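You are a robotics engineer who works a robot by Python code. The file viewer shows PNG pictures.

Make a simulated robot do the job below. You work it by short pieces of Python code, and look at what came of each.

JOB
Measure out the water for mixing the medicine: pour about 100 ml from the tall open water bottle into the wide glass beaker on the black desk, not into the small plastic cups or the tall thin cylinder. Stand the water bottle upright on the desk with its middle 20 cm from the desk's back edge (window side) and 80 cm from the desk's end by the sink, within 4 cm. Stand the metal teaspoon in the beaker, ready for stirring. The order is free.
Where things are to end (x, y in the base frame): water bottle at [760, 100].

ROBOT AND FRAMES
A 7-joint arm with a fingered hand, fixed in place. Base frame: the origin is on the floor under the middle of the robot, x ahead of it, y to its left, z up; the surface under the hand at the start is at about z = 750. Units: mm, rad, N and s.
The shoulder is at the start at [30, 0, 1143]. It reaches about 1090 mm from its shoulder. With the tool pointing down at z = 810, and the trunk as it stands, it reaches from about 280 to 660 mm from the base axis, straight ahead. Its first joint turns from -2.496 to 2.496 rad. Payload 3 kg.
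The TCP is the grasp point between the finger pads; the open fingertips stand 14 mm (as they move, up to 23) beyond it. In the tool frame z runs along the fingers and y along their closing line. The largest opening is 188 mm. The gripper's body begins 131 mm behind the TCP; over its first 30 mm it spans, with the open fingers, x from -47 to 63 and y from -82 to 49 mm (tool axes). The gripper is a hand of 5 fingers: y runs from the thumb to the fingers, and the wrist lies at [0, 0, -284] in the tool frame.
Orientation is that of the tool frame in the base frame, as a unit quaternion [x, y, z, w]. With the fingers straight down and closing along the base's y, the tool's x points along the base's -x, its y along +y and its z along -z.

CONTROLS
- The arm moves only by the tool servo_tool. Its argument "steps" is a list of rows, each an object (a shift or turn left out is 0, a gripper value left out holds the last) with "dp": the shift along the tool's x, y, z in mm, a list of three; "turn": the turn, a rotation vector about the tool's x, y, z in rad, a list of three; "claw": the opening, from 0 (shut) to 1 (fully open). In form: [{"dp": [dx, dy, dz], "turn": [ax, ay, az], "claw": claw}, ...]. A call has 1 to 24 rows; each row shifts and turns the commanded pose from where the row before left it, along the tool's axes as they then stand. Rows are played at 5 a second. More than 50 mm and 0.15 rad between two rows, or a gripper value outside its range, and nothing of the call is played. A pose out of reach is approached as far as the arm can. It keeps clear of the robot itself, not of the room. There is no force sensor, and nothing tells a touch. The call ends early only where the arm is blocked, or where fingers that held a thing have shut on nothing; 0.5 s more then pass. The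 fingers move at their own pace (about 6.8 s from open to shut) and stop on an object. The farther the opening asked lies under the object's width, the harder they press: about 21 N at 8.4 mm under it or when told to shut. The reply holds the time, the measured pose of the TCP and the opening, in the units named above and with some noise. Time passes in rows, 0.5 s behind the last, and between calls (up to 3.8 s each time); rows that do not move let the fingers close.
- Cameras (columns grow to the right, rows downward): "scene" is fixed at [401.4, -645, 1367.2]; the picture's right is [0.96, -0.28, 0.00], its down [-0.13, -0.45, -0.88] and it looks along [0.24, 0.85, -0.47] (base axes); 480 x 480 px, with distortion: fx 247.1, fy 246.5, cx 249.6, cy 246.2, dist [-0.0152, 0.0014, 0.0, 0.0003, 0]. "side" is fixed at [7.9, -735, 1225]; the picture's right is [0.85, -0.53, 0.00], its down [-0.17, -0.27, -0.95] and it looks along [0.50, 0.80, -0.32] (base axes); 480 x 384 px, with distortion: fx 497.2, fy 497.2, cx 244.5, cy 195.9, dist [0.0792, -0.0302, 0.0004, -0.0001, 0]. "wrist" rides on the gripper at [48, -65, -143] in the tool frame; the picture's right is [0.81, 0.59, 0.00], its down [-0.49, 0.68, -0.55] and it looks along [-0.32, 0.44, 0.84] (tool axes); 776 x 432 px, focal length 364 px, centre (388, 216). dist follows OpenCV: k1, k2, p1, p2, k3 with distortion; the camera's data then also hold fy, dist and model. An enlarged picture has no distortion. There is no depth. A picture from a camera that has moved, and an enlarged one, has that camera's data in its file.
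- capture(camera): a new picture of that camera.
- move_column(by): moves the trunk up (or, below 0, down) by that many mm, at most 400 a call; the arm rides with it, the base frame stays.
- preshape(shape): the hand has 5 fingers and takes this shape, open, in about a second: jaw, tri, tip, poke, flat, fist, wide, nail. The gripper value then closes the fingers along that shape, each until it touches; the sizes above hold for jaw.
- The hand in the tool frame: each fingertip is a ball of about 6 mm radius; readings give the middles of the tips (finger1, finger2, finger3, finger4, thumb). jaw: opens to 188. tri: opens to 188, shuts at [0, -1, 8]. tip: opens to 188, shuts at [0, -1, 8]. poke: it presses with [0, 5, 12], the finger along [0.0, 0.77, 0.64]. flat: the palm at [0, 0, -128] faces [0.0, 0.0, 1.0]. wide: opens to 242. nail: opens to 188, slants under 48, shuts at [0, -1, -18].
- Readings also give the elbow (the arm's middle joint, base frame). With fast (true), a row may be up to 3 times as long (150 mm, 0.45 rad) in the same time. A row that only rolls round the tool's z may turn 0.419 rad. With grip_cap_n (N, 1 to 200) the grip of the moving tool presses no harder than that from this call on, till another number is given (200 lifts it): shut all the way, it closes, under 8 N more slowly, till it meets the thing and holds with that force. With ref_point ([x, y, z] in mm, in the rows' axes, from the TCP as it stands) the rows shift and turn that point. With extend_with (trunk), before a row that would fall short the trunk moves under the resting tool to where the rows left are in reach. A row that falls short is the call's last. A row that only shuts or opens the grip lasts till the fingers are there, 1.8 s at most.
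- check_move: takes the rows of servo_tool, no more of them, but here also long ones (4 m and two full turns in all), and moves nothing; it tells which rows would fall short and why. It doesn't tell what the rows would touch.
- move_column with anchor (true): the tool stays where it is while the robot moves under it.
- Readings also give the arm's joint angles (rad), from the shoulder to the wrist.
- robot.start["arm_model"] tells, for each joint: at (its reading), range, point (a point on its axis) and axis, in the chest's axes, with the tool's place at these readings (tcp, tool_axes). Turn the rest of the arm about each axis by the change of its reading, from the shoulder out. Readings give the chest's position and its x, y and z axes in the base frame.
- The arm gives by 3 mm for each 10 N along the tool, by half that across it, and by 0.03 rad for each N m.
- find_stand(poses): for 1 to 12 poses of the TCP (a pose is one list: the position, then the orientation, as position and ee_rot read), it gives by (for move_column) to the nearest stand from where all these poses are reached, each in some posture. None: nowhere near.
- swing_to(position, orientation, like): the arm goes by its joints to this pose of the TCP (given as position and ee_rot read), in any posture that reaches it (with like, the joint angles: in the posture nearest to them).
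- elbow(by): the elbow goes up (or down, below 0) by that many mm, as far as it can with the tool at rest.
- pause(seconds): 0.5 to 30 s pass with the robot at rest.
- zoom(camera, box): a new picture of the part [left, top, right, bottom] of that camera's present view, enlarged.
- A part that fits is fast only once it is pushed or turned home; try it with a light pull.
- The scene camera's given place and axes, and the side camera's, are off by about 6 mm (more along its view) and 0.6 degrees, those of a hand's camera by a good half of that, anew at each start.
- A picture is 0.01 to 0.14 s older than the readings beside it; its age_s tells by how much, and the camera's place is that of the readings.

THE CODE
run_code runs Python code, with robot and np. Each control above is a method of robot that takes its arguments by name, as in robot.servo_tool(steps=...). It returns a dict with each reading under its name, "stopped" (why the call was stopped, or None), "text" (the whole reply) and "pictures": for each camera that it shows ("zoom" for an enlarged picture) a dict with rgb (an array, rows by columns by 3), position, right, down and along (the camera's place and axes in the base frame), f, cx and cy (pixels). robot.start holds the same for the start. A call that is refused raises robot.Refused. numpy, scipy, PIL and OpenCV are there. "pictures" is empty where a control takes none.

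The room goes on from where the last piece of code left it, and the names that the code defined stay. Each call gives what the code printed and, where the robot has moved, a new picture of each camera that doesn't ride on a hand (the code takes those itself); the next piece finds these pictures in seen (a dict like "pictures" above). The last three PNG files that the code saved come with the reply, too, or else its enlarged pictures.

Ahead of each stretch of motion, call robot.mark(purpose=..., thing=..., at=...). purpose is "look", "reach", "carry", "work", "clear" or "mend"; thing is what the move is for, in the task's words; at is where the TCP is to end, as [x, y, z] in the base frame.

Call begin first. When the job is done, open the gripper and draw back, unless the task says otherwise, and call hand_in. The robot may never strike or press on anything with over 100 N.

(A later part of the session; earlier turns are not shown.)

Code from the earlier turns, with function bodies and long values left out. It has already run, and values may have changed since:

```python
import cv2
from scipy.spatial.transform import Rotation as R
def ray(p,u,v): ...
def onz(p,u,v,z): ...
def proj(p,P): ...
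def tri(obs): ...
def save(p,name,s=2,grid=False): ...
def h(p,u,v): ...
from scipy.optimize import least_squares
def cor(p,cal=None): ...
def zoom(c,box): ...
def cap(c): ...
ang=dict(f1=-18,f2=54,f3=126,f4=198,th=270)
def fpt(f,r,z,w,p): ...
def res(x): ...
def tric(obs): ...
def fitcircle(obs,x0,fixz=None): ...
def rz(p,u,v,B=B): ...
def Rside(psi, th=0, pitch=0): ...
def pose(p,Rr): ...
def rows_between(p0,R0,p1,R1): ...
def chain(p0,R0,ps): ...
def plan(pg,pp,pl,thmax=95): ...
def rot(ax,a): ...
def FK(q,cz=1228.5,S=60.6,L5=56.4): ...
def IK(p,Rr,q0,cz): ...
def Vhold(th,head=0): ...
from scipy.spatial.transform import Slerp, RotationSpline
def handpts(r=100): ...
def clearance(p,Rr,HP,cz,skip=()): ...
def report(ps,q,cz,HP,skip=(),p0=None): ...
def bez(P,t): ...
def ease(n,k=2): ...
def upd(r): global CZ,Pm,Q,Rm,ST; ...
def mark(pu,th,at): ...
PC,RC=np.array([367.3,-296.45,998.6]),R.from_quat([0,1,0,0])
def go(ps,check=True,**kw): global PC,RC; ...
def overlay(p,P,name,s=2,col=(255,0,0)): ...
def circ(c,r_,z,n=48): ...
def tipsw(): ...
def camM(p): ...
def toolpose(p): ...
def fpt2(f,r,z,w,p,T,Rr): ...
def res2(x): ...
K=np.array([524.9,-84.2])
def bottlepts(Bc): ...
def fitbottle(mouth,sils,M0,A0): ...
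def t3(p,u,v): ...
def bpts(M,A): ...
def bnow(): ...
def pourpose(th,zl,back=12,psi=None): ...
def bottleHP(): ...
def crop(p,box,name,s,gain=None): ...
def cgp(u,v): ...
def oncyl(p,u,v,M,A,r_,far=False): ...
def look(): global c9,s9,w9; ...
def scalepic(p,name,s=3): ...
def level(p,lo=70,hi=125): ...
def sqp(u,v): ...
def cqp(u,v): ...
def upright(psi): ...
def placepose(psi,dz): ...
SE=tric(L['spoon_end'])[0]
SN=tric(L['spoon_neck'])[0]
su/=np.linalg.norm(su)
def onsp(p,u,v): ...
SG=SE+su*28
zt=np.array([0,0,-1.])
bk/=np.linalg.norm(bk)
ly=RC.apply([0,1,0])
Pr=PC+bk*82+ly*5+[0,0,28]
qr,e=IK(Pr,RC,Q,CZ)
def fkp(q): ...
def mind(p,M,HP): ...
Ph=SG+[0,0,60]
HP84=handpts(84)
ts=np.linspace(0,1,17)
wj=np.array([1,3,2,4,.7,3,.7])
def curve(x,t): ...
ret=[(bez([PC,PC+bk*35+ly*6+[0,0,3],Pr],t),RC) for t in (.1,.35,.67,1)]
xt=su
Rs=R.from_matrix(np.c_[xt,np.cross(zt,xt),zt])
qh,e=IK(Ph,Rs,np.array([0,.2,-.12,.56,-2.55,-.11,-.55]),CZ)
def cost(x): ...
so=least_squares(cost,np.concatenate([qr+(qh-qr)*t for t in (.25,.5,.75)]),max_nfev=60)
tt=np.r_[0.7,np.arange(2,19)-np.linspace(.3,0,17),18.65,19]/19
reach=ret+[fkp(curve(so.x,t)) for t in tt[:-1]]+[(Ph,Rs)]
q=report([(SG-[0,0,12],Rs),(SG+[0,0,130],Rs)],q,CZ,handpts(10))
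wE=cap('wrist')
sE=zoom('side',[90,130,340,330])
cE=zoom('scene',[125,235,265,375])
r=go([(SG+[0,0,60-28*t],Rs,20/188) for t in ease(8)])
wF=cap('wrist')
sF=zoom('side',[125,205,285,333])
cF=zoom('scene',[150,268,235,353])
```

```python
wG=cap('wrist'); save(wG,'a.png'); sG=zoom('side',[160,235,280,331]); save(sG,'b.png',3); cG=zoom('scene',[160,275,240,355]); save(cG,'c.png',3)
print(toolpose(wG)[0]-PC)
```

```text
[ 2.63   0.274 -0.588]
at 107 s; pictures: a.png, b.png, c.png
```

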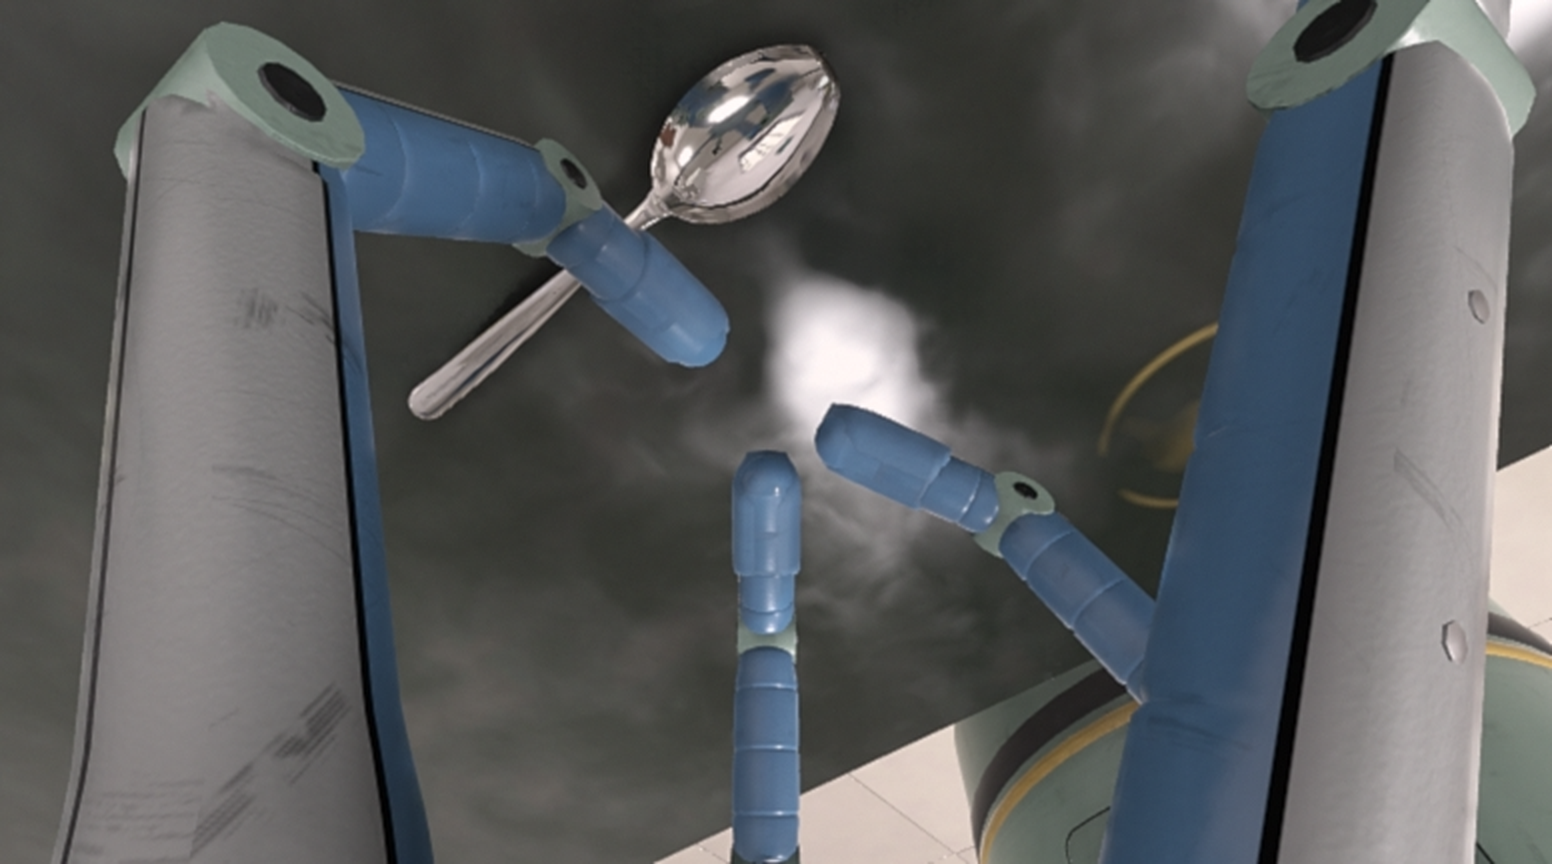

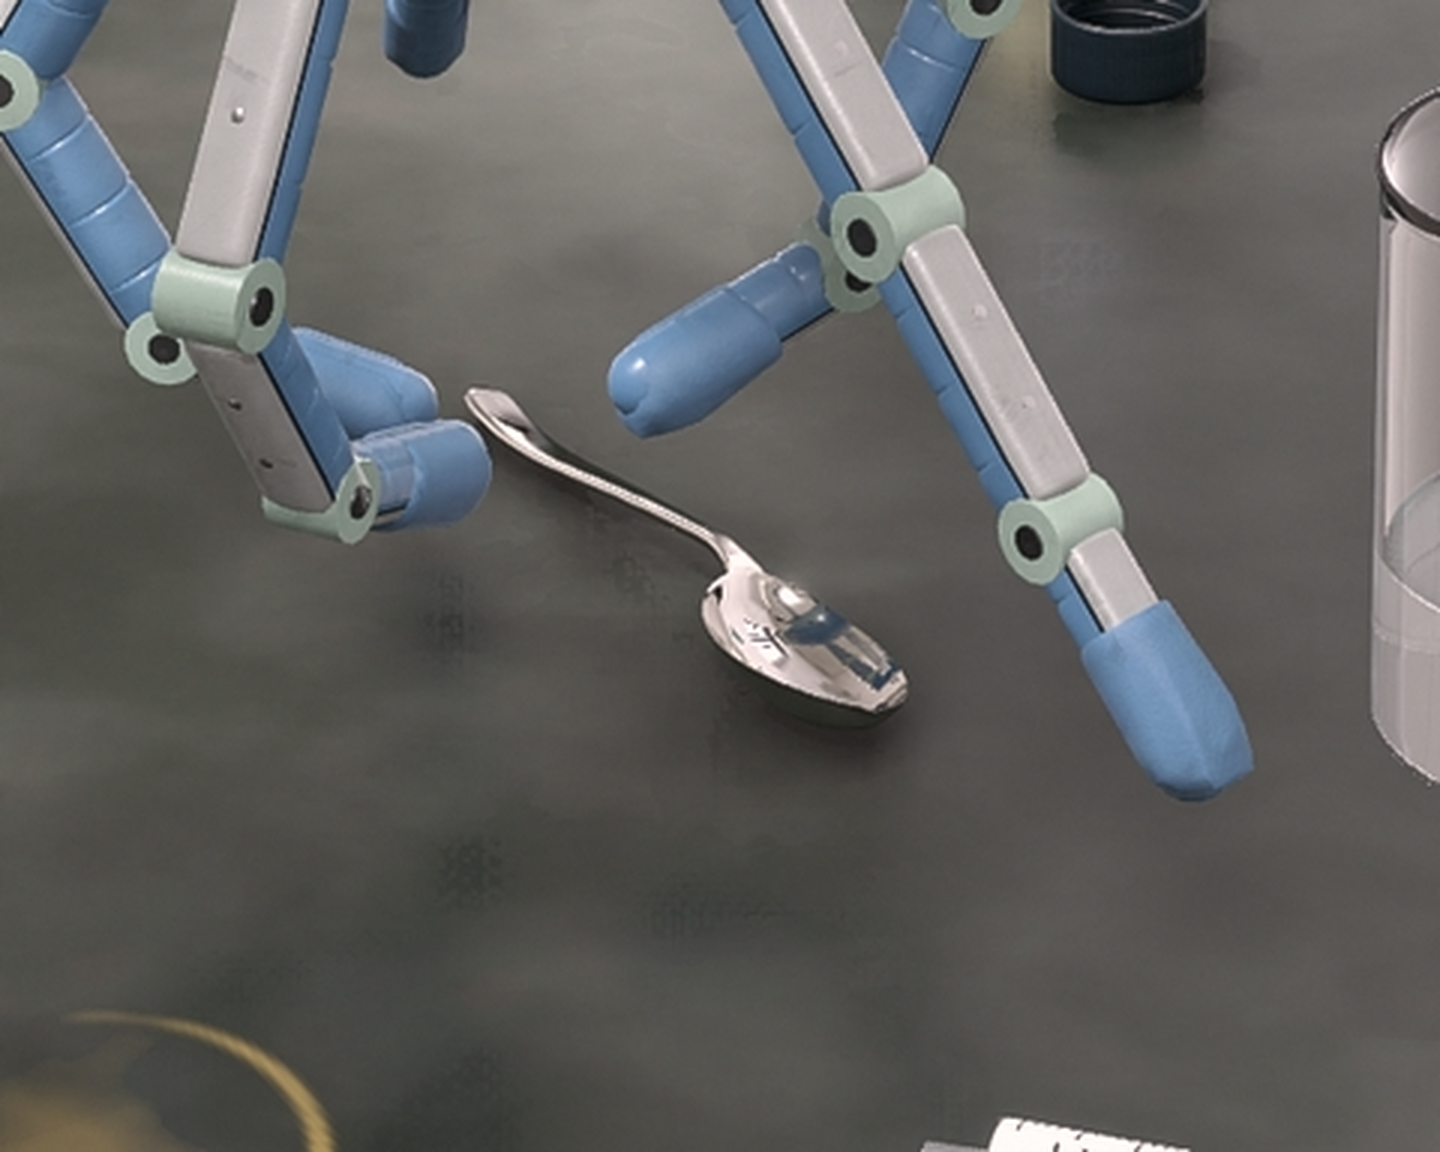

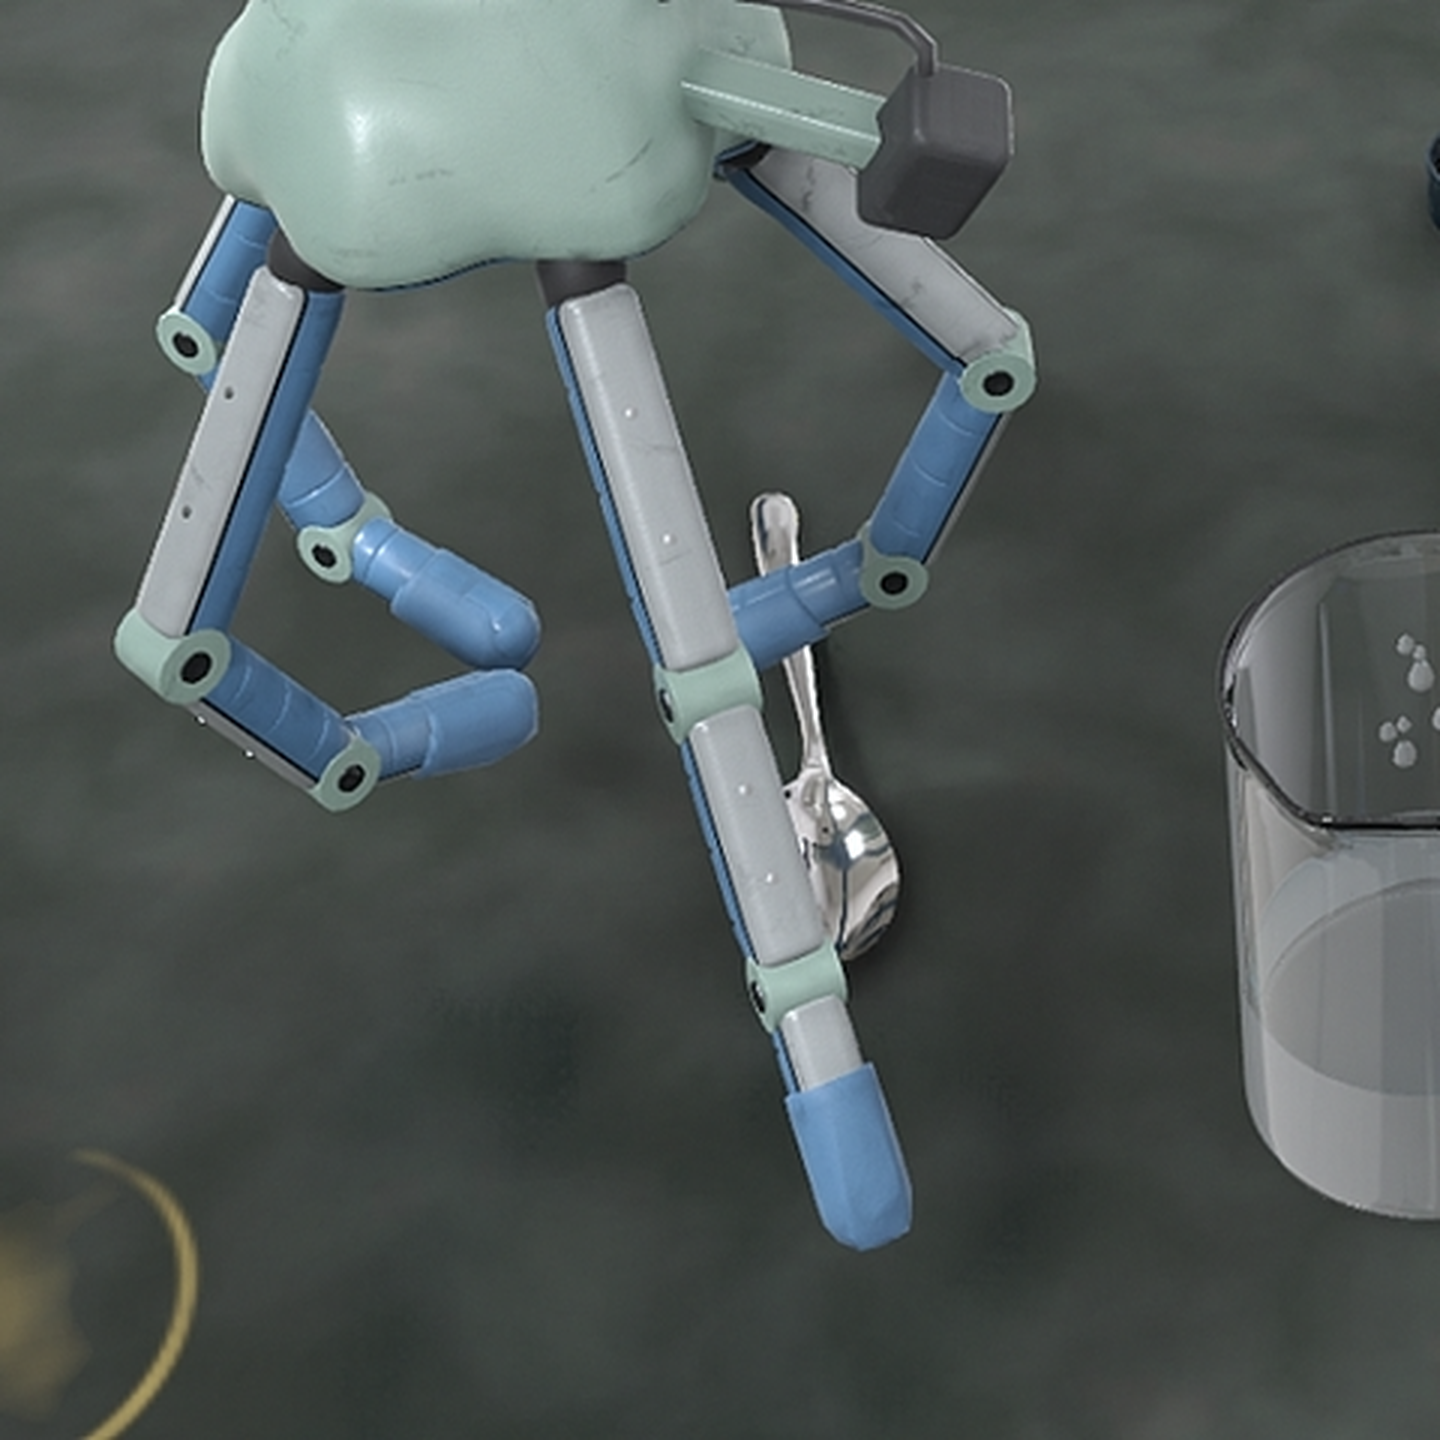

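```python
SE2,e1=tric([h(wG,413,412),t3(sG,474,389),t3(cG,772,492)]); SN2,e2=tric([h(wG,662,199),t3(sG,742,570),t3(cG,818,775)]); STp,e3=tric([h(wG,826,55),t3(sG,899,706)])
print(SE2,e1,SN2,e2,STp,e3)
print(tric([t3(sG,474,389),t3(cG,772,492)]),tric([t3(sG,742,570),t3(cG,818,775)]), onz(cor(wG),413/2,412/2,753),onz(cor(wG),662/2,199/2,764))
su2=np.r_[(SN2-SE2)[:2],0]; su2/=np.linalg.norm(su2); print(su2)
Rs2=R.from_matrix(np.c_[su2,np.cross(zt,su2),zt])
SG2=SE2+su2*30; SG2[2]=750
def nailpts(r=8):
    P=[]
    for f,a in ang.items():
        a=np.radians(a)
        kn=np.array([[36,-135],[83,-77],[118,-42],[145,-18]]) if f in('f1','f4') else np.array([[36,-135],[68+r*.5,-72],[r+31,-36],[r,-18]])
        for i in range(3):
            for t in np.linspace(0,1,8):
                k=kn[i]*(1-t)+kn[i+1]*t; P.append([k[0]*np.cos(a),k[0]*np.sin(a),k[1],7.5])
    P+=[[0,0,-160,50],[0,0,-200,42],[0,0,-240,45],[0,0,-284,55],[52,-70,-153,24]]
    return np.array(P)
report([(SG2+[0,0,5],Rs2),(SG2-[0,0,12],Rs2)],Q,CZ,nailpts(20))
mark('mend','metal teaspoon',SG2-[0,0,12])
sl=Slerp([0,1],R.concatenate([RC,Rs2]))
r=go([(bez([PC,np.r_[SG2[:2],PC[2]],SG2+[0,0,8]],t),sl(min(t,1))) for t in ease(8)])
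wH=cap('wrist'); save(wH,'a.png'); sH=zoom('side',[160,235,280,331]); save(sH,'b.png',3); cH=zoom('scene',[165,275,245,355]); save(cH,'c.png',3)
print(toolpose(wH)[0]-PC)
```

```text
[427.759 104.387 750.811] [1.2, 0.4, 0.9] [426.79    7.378 761.341] [1.6, 0.7, 0.8] [427.579 -38.355 759.177] [0.0, 0.0]
(array([426.836, 103.077, 752.03 ]), [0.0, 0.0]) (array([426.049,   7.584, 761.601]), [0.0, 0.0]) [429.065 101.881 753.   ] [428.511   5.844 764.   ]
[-0.01 -1.    0.  ]
[427.  74. 755.]  [ 0.01  0.27 -0.33  0.48 -2.11 -0.18 -0.45] 0.1 [('beaker', 14), ('desk', 14), ('c1', 112)]
[427.  74. 738.] 17 0.00 [ 0.01  0.28 -0.33  0.48 -2.09 -0.16 -0.47] 0.0 [('desk', -2), ('beaker', 14), ('cap', 110)]
t 109.0 stopped None pos [425.7  74.  757.8] w 19.1 q [ 0.051  0.258 -0.407  0.48  -1.984 -0.201 -0.485] 
 tips [[136.1, -43.8, -16.9], [9.9, 12.5, -17.7], [-8.1, 13.8, -18.1], [-139.0, -45.7, -19.3], [-0.1, -16.1, -18.0]]
 err [-1.759 -0.389 -0.2  ] [-0.161  0.163 -0.076]
[ 0.352 -0.146 -0.281]
at 109 s; pictures: scene, side, a.png, b.png, c.png
```

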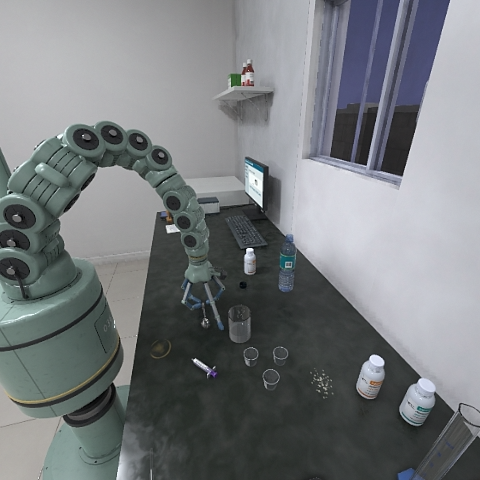

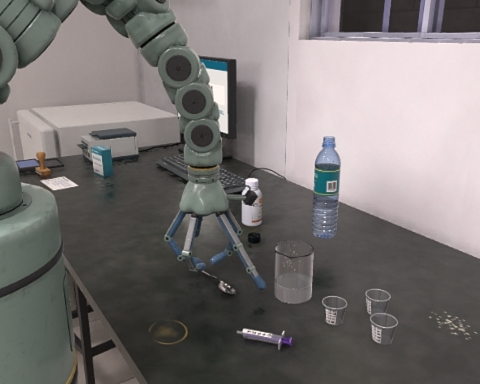

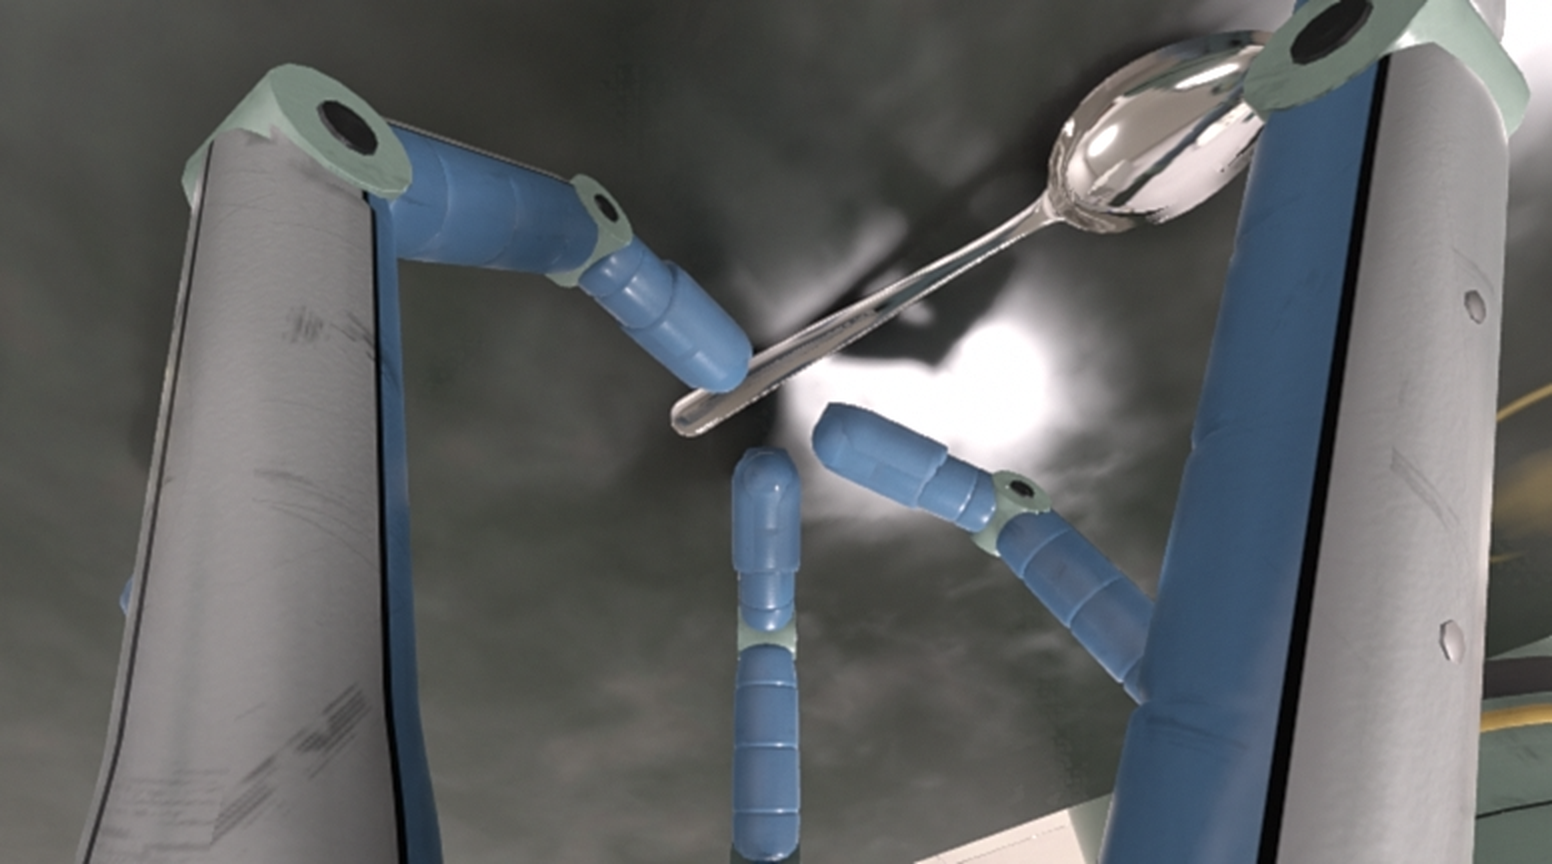

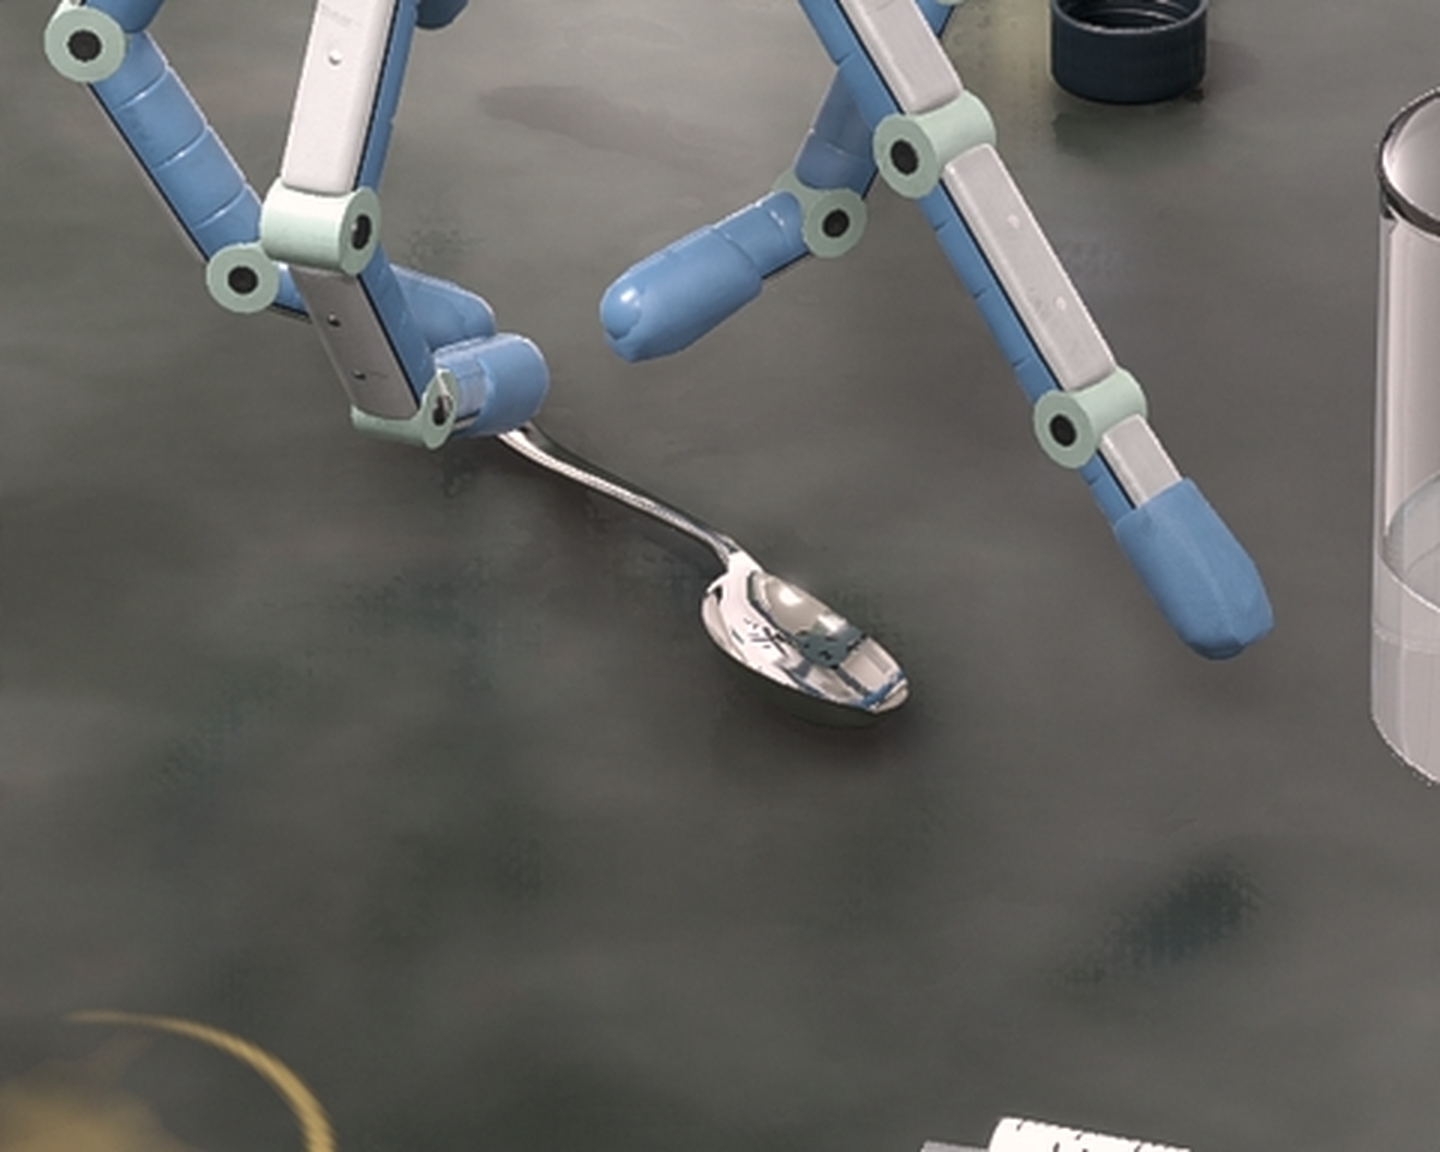

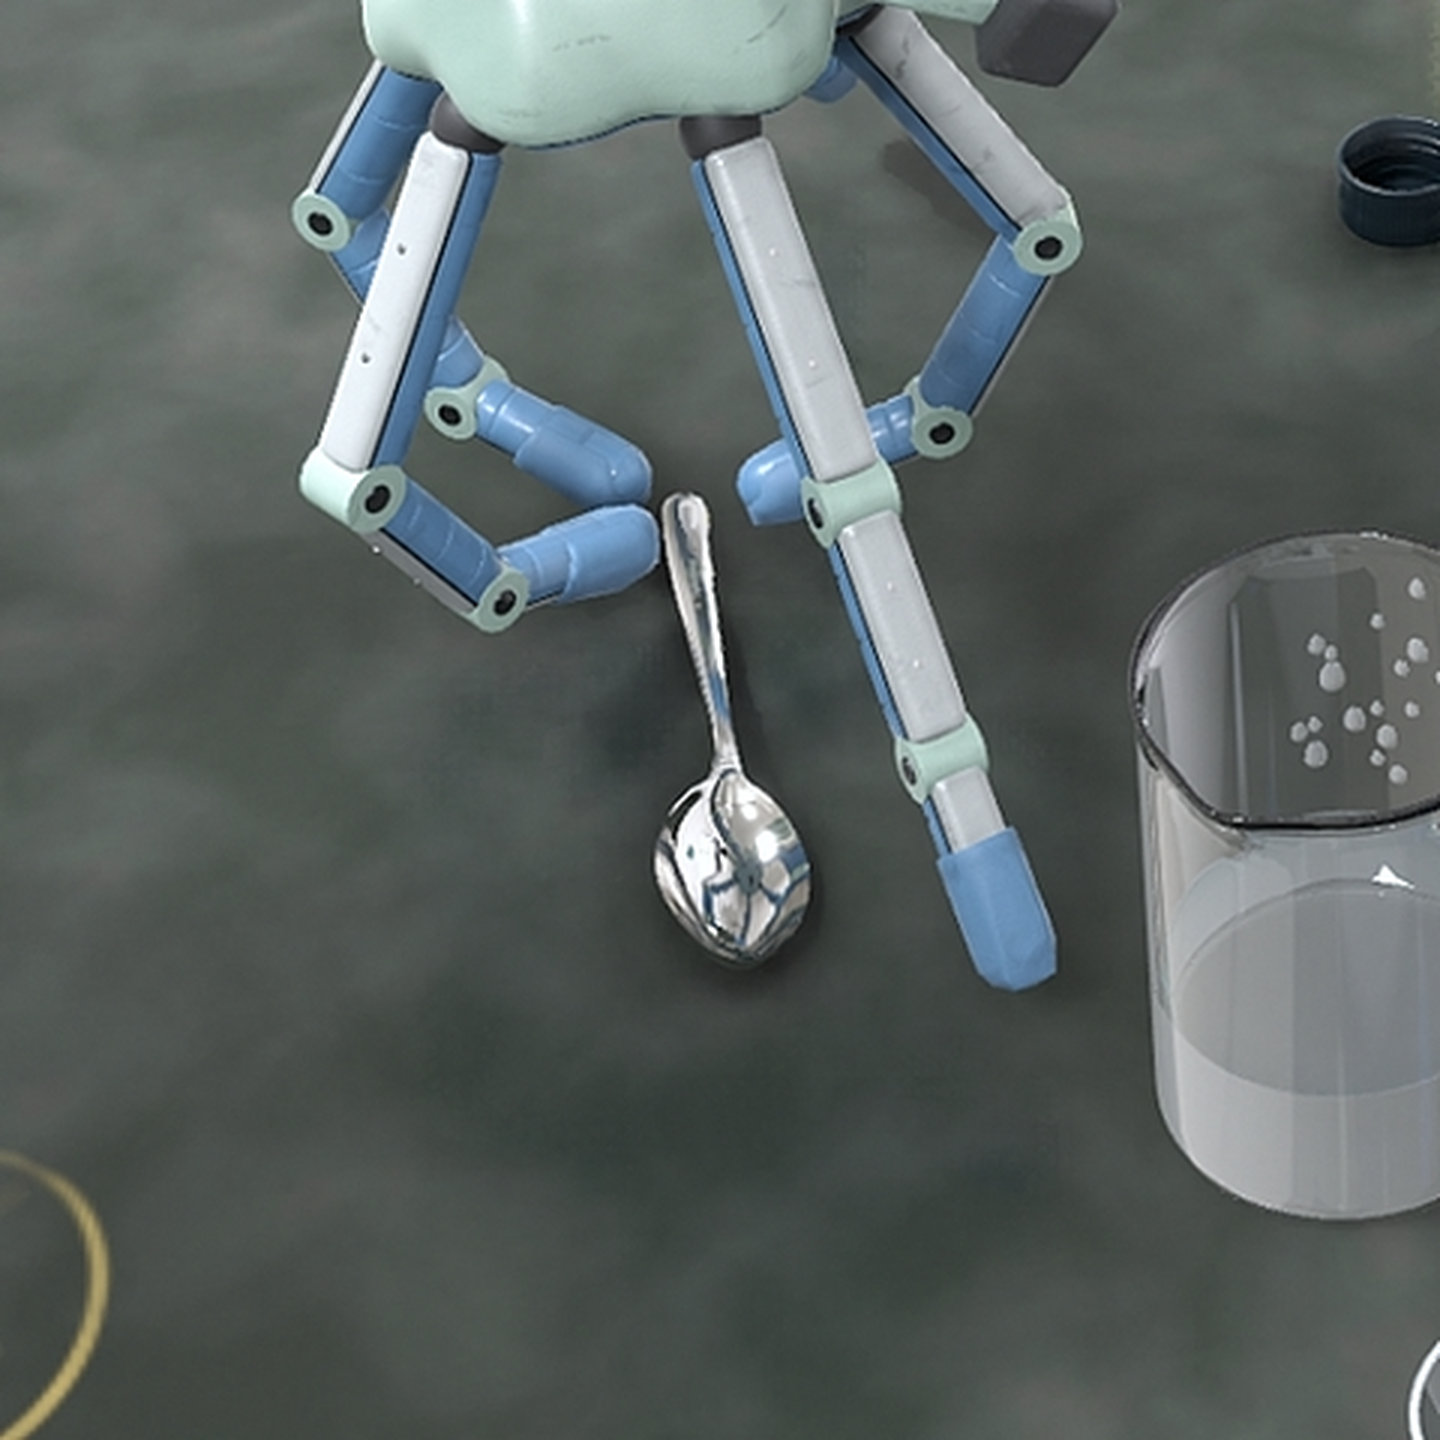

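```python
Pw,Rw=toolpose(wH)
for u,v,z in [(676,424,752.8),(770,369,752.5),(850,322,755.8),(1056,201,763)]:
    X=onz(cor(wH),u/2,v/2,z); print(X,Rw.inv().apply(X-Pw))
for u,v in [(722,362),(842,437),(767,481)]:
    X=onz(cor(wH),u/2,v/2,Pw[2]+18); print('tip',Rw.inv().apply(X-Pw))
print('thumb ball',tric([t3(sH,640,313),t3(cH,768,485)]),'nail',tric([t3(sH,639,361),t3(cH,757,525)]))
print('handle',onz(cor(cH),696/3,575/3,752.5),'f2',onz(cor(cH),628/3,536/3,776),'f3',onz(cor(cH),622/3,472/3,776))
Pp=np.array([427.6,77.0,739.3])
r=go([(np.r_[PC[:2]+(Pp[:2]-PC[:2])*min(1,t*2),PC[2]+(Pp[2]-PC[2])*t],RC) for t in (.2,.45,.68,.85,.95,1)])
wI=zoom('wrist',[290,150,490,262]); save(wI,'a.png'); sI=zoom('side',[168,245,248,309]); save(sI,'b.png',3); cI=zoom('scene',[165,275,245,355]); crop(cI,[130,110,350,330],'c.png',6)
print(toolpose(wI)[0]-PC)
```

```text
[428.231 101.324 752.8  ] [-27.087  -0.124   4.901]
[426.715  74.425 752.5  ] [-0.174  1.087  5.221]
[427.119  52.685 755.8  ] [21.562  0.444  1.934]
[428.09    7.116 763.   ] [67.123 -1.027 -5.24 ]
tip [  0.715 -15.59  -18.035]
tip [  9.982  12.391 -17.965]
tip [ -9.101  12.527 -17.977]
thumb ball (array([442.567,  71.628, 775.694]), [0.2, 0.2]) nail (array([439.417,  66.716, 769.898]), [0.5, 0.5])
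handle [426.548  76.143 752.5  ] f2 [413.822  63.782 776.   ] f3 [414.533  83.582 776.   ]
t 110.6 stopped None pos [426.8  76.9 737.9] w 19.2 q [ 0.049  0.278 -0.407  0.475 -1.97  -0.185 -0.485] 
 tips [[136.1, -43.8, -16.9], [9.9, 12.5, -17.7], [-8.1, 13.8, -18.1], [-139.0, -45.7, -19.3], [-0.1, -16.1, -18.0]]
 err [-0.8 -0.1 -1.4] [-0.406 -0.079 -0.238]
[ 1.19   0.048 -1.728]
at 111 s; pictures: scene, side, a.png, b.png, c.png
```

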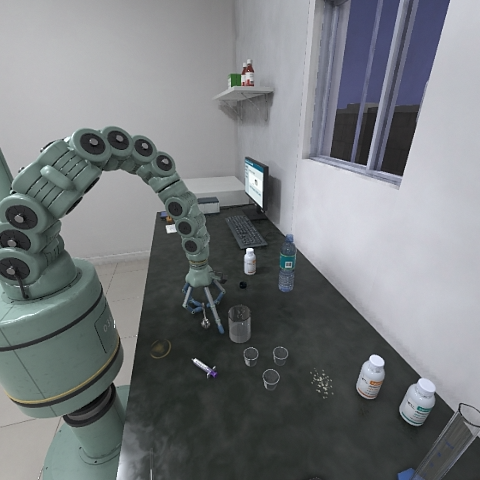

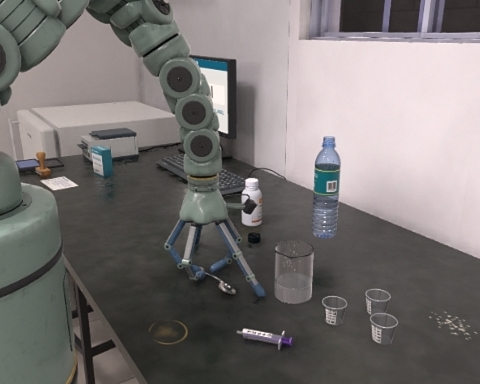

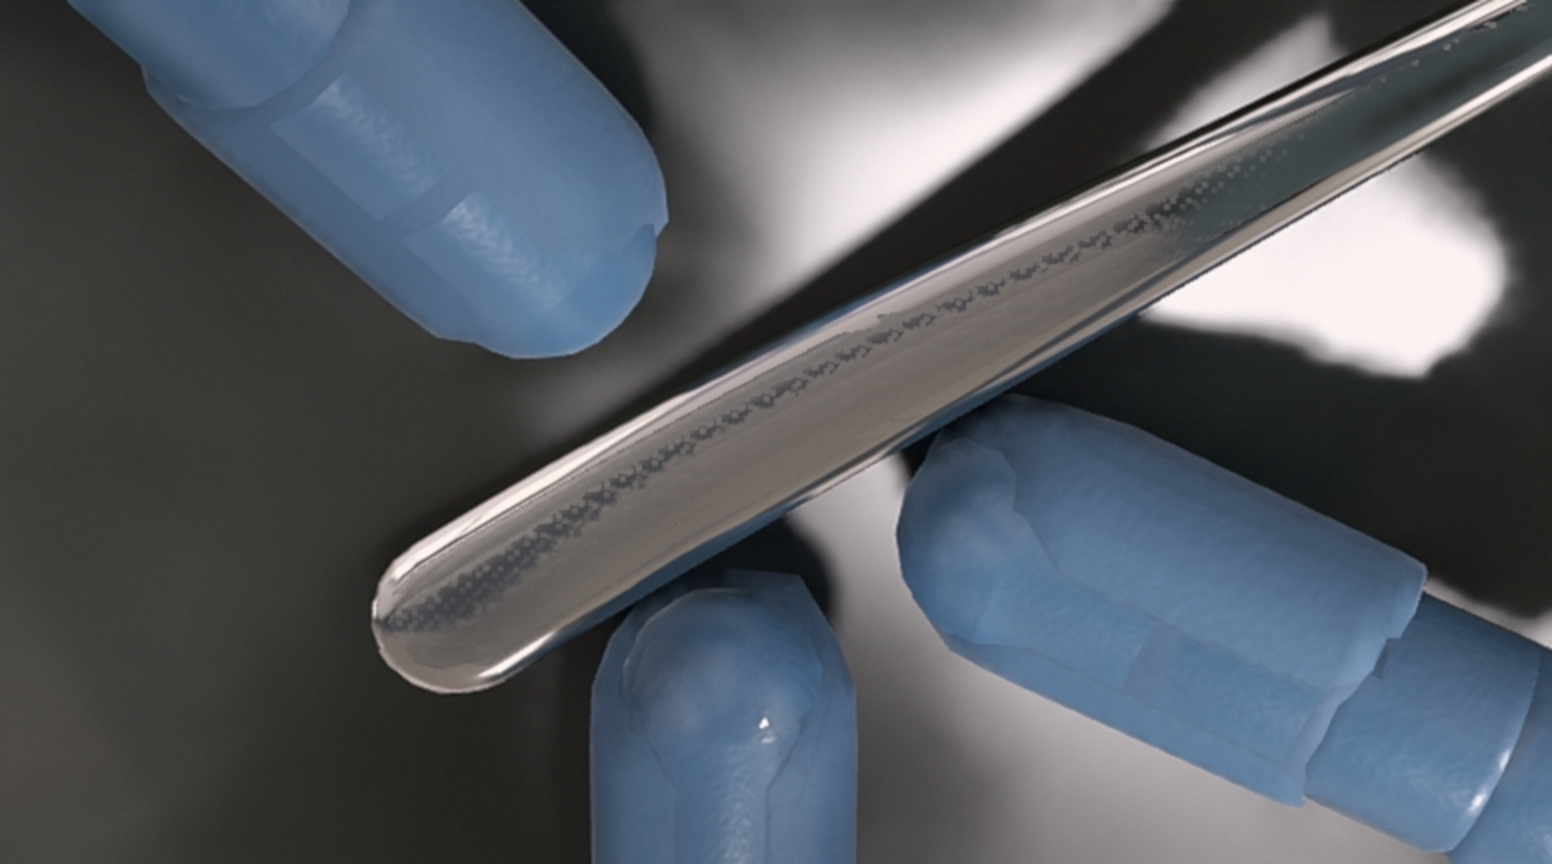

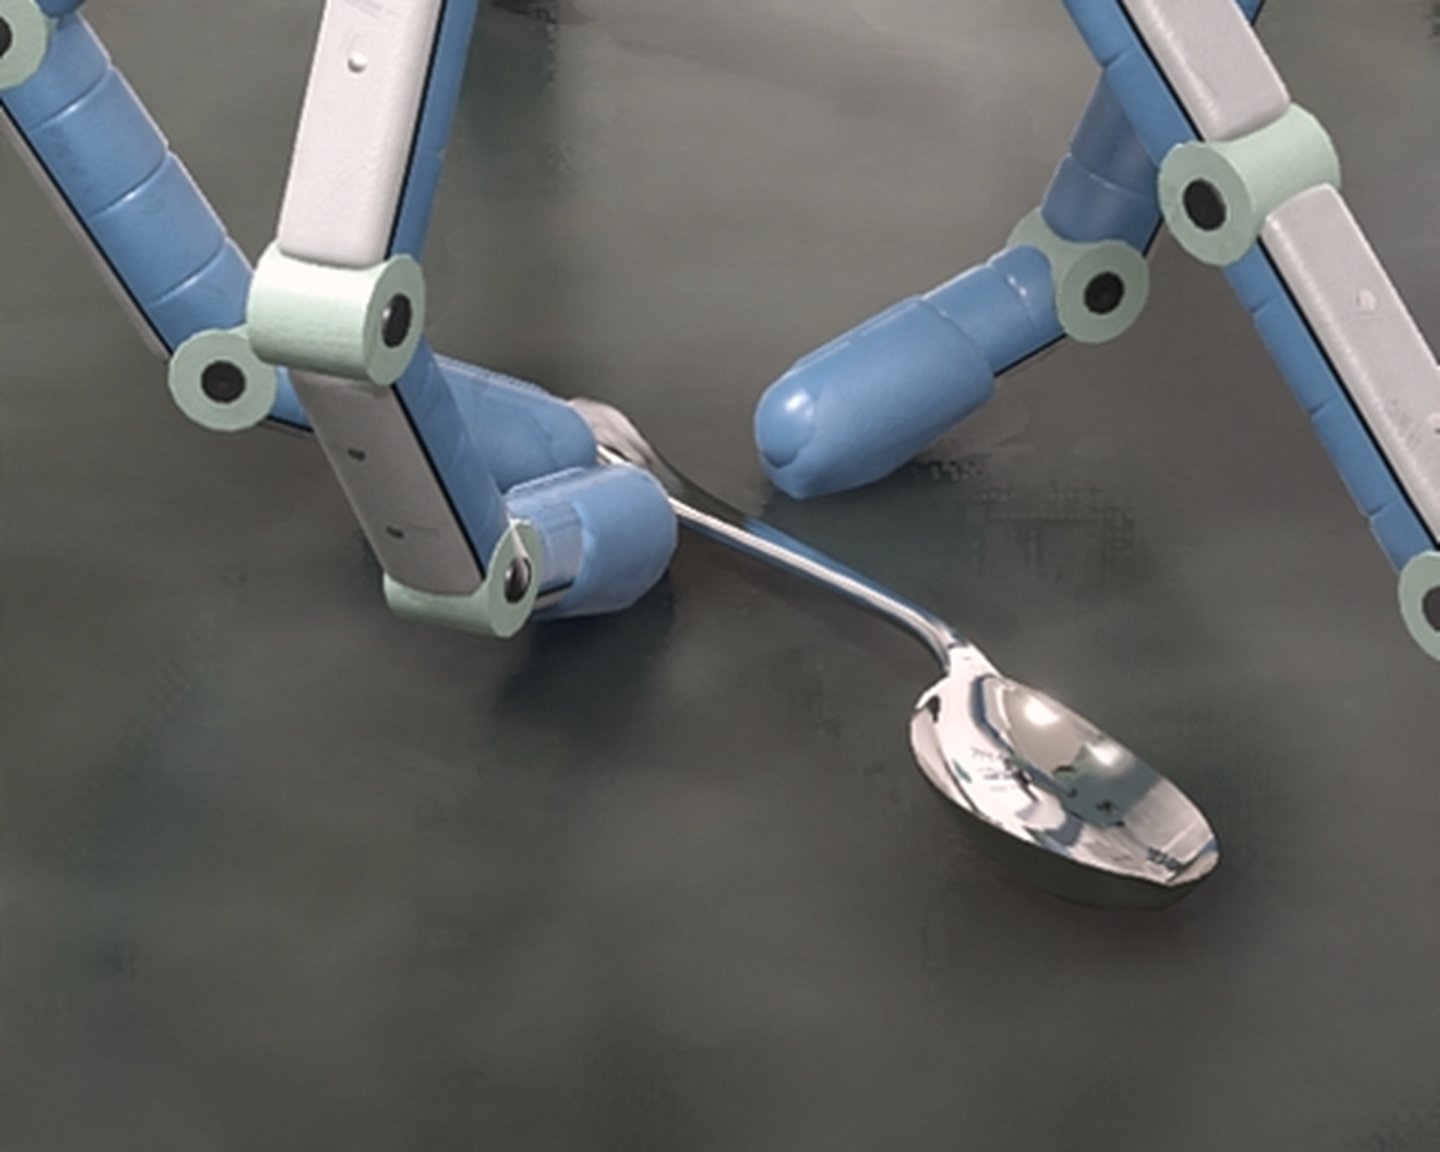

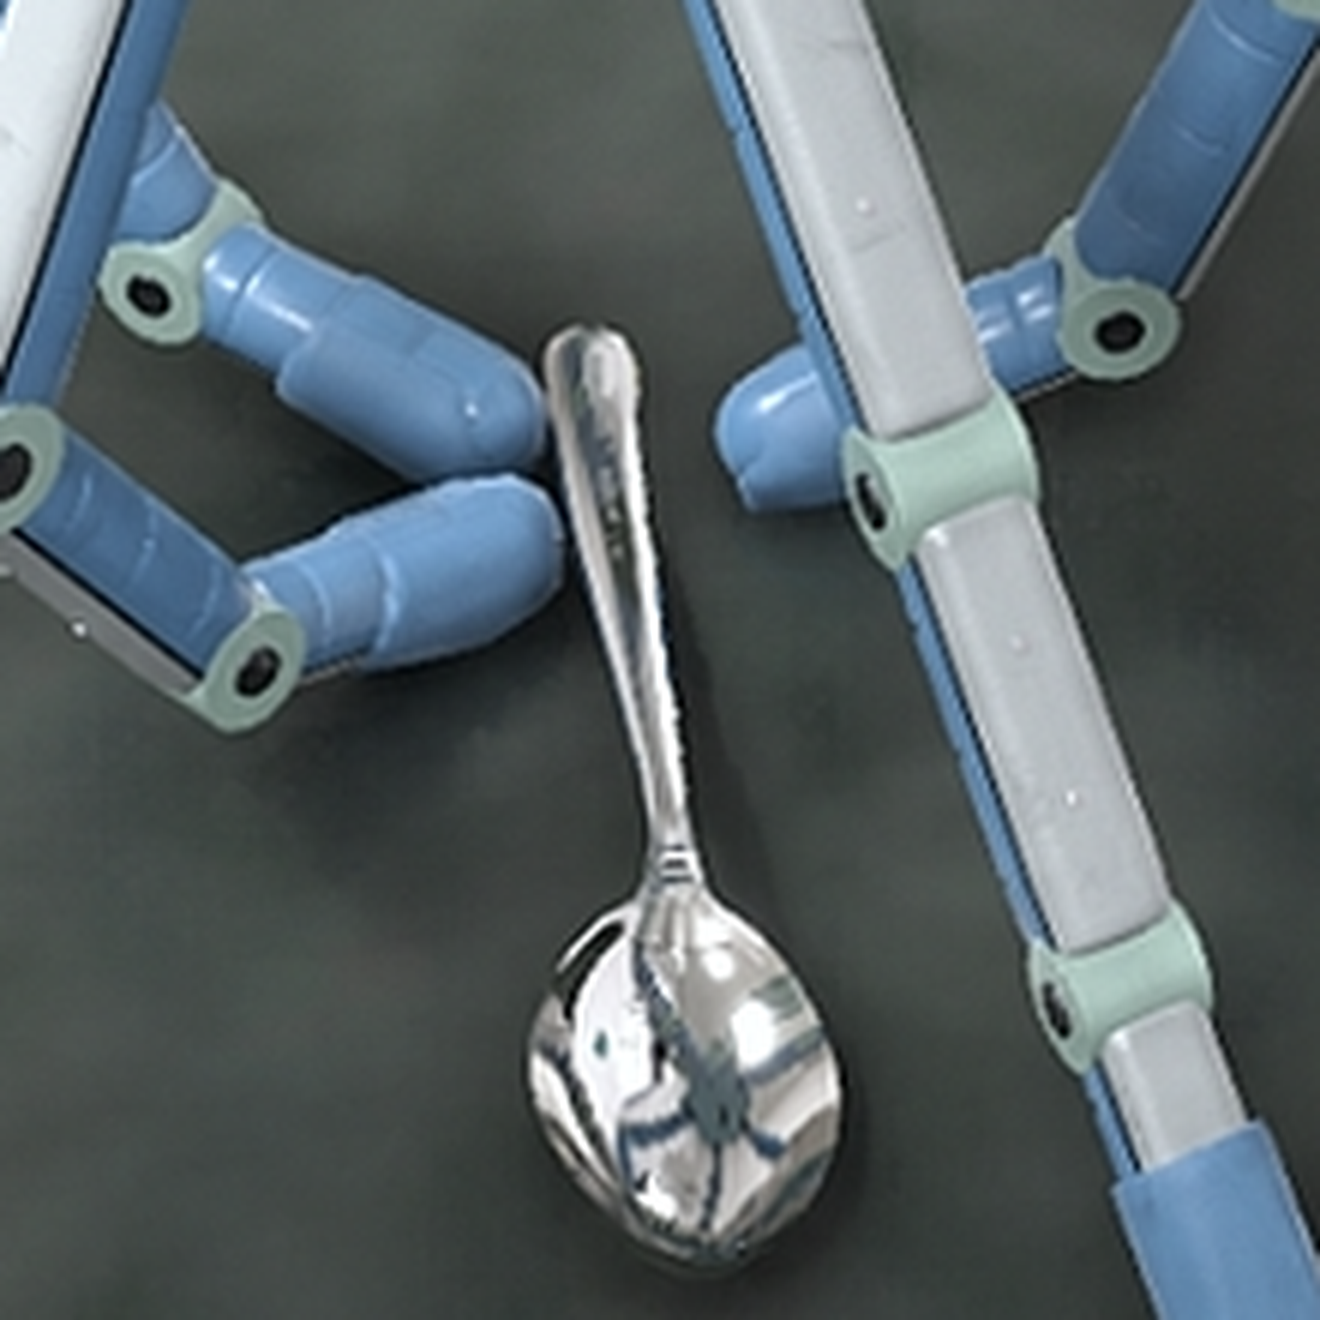

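```python
def fshift(a,b,boxes={'th':(275,80,330,150),'f2':(480,228,535,285),'f3':(360,285,405,345),'f1':(620,0,720,60)}):
    out={}
    for n,(x0,y0,x1,y1) in boxes.items():
        A_=a['rgb'][y0:y1,x0:x1].astype(np.float32); B_=b['rgb'][y0:y1,x0:x1].astype(np.float32)
        f=lambda I:cv2.GaussianBlur(I[...,2]-I[...,0],(0,0),.8)
        _,W=cv2.findTransformECC(f(A_),f(B_),np.eye(2,3,dtype=np.float32),cv2.MOTION_TRANSLATION); out[n]=W[:,2].round(2)
    return out
wJ=cap('wrist'); print(fshift(wH,wJ)); save(wJ,'a.png')
print('end',tric([h(wH,675,425),h(wI,397,677)]),tric([h(wH,675,425),h(wI,397,677),h(wG,413,412),t3(sG,474,389),t3(cG,772,492)]))
print('nail',tric([t3(sI,800,498),(cI,130+750/6,110+512/6)]))
print(toolpose(wJ)[0])
sJ=zoom('side',[215,255,295,319]); save(sJ,'b.png',2)
```

```text
{'th': array([ 0.05, -0.18], dtype=float32), 'f2': array([ 0.08, -0.19], dtype=float32), 'f3': array([ 0.06, -0.01], dtype=float32), 'f1': array([ 1.91, -0.97], dtype=float32)}
end (array([432.73 ,  95.61 , 764.003]), [0.4, 0.4]) (array([427.383, 102.37 , 752.212]), [0.5, 0.9, 1.6, 0.8, 0.7])
nail (array([439.899,  71.674, 750.027]), [0.2, 0.2])
[428.79   77.048 737.572]
at 111 s; pictures: a.png, b.png
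```

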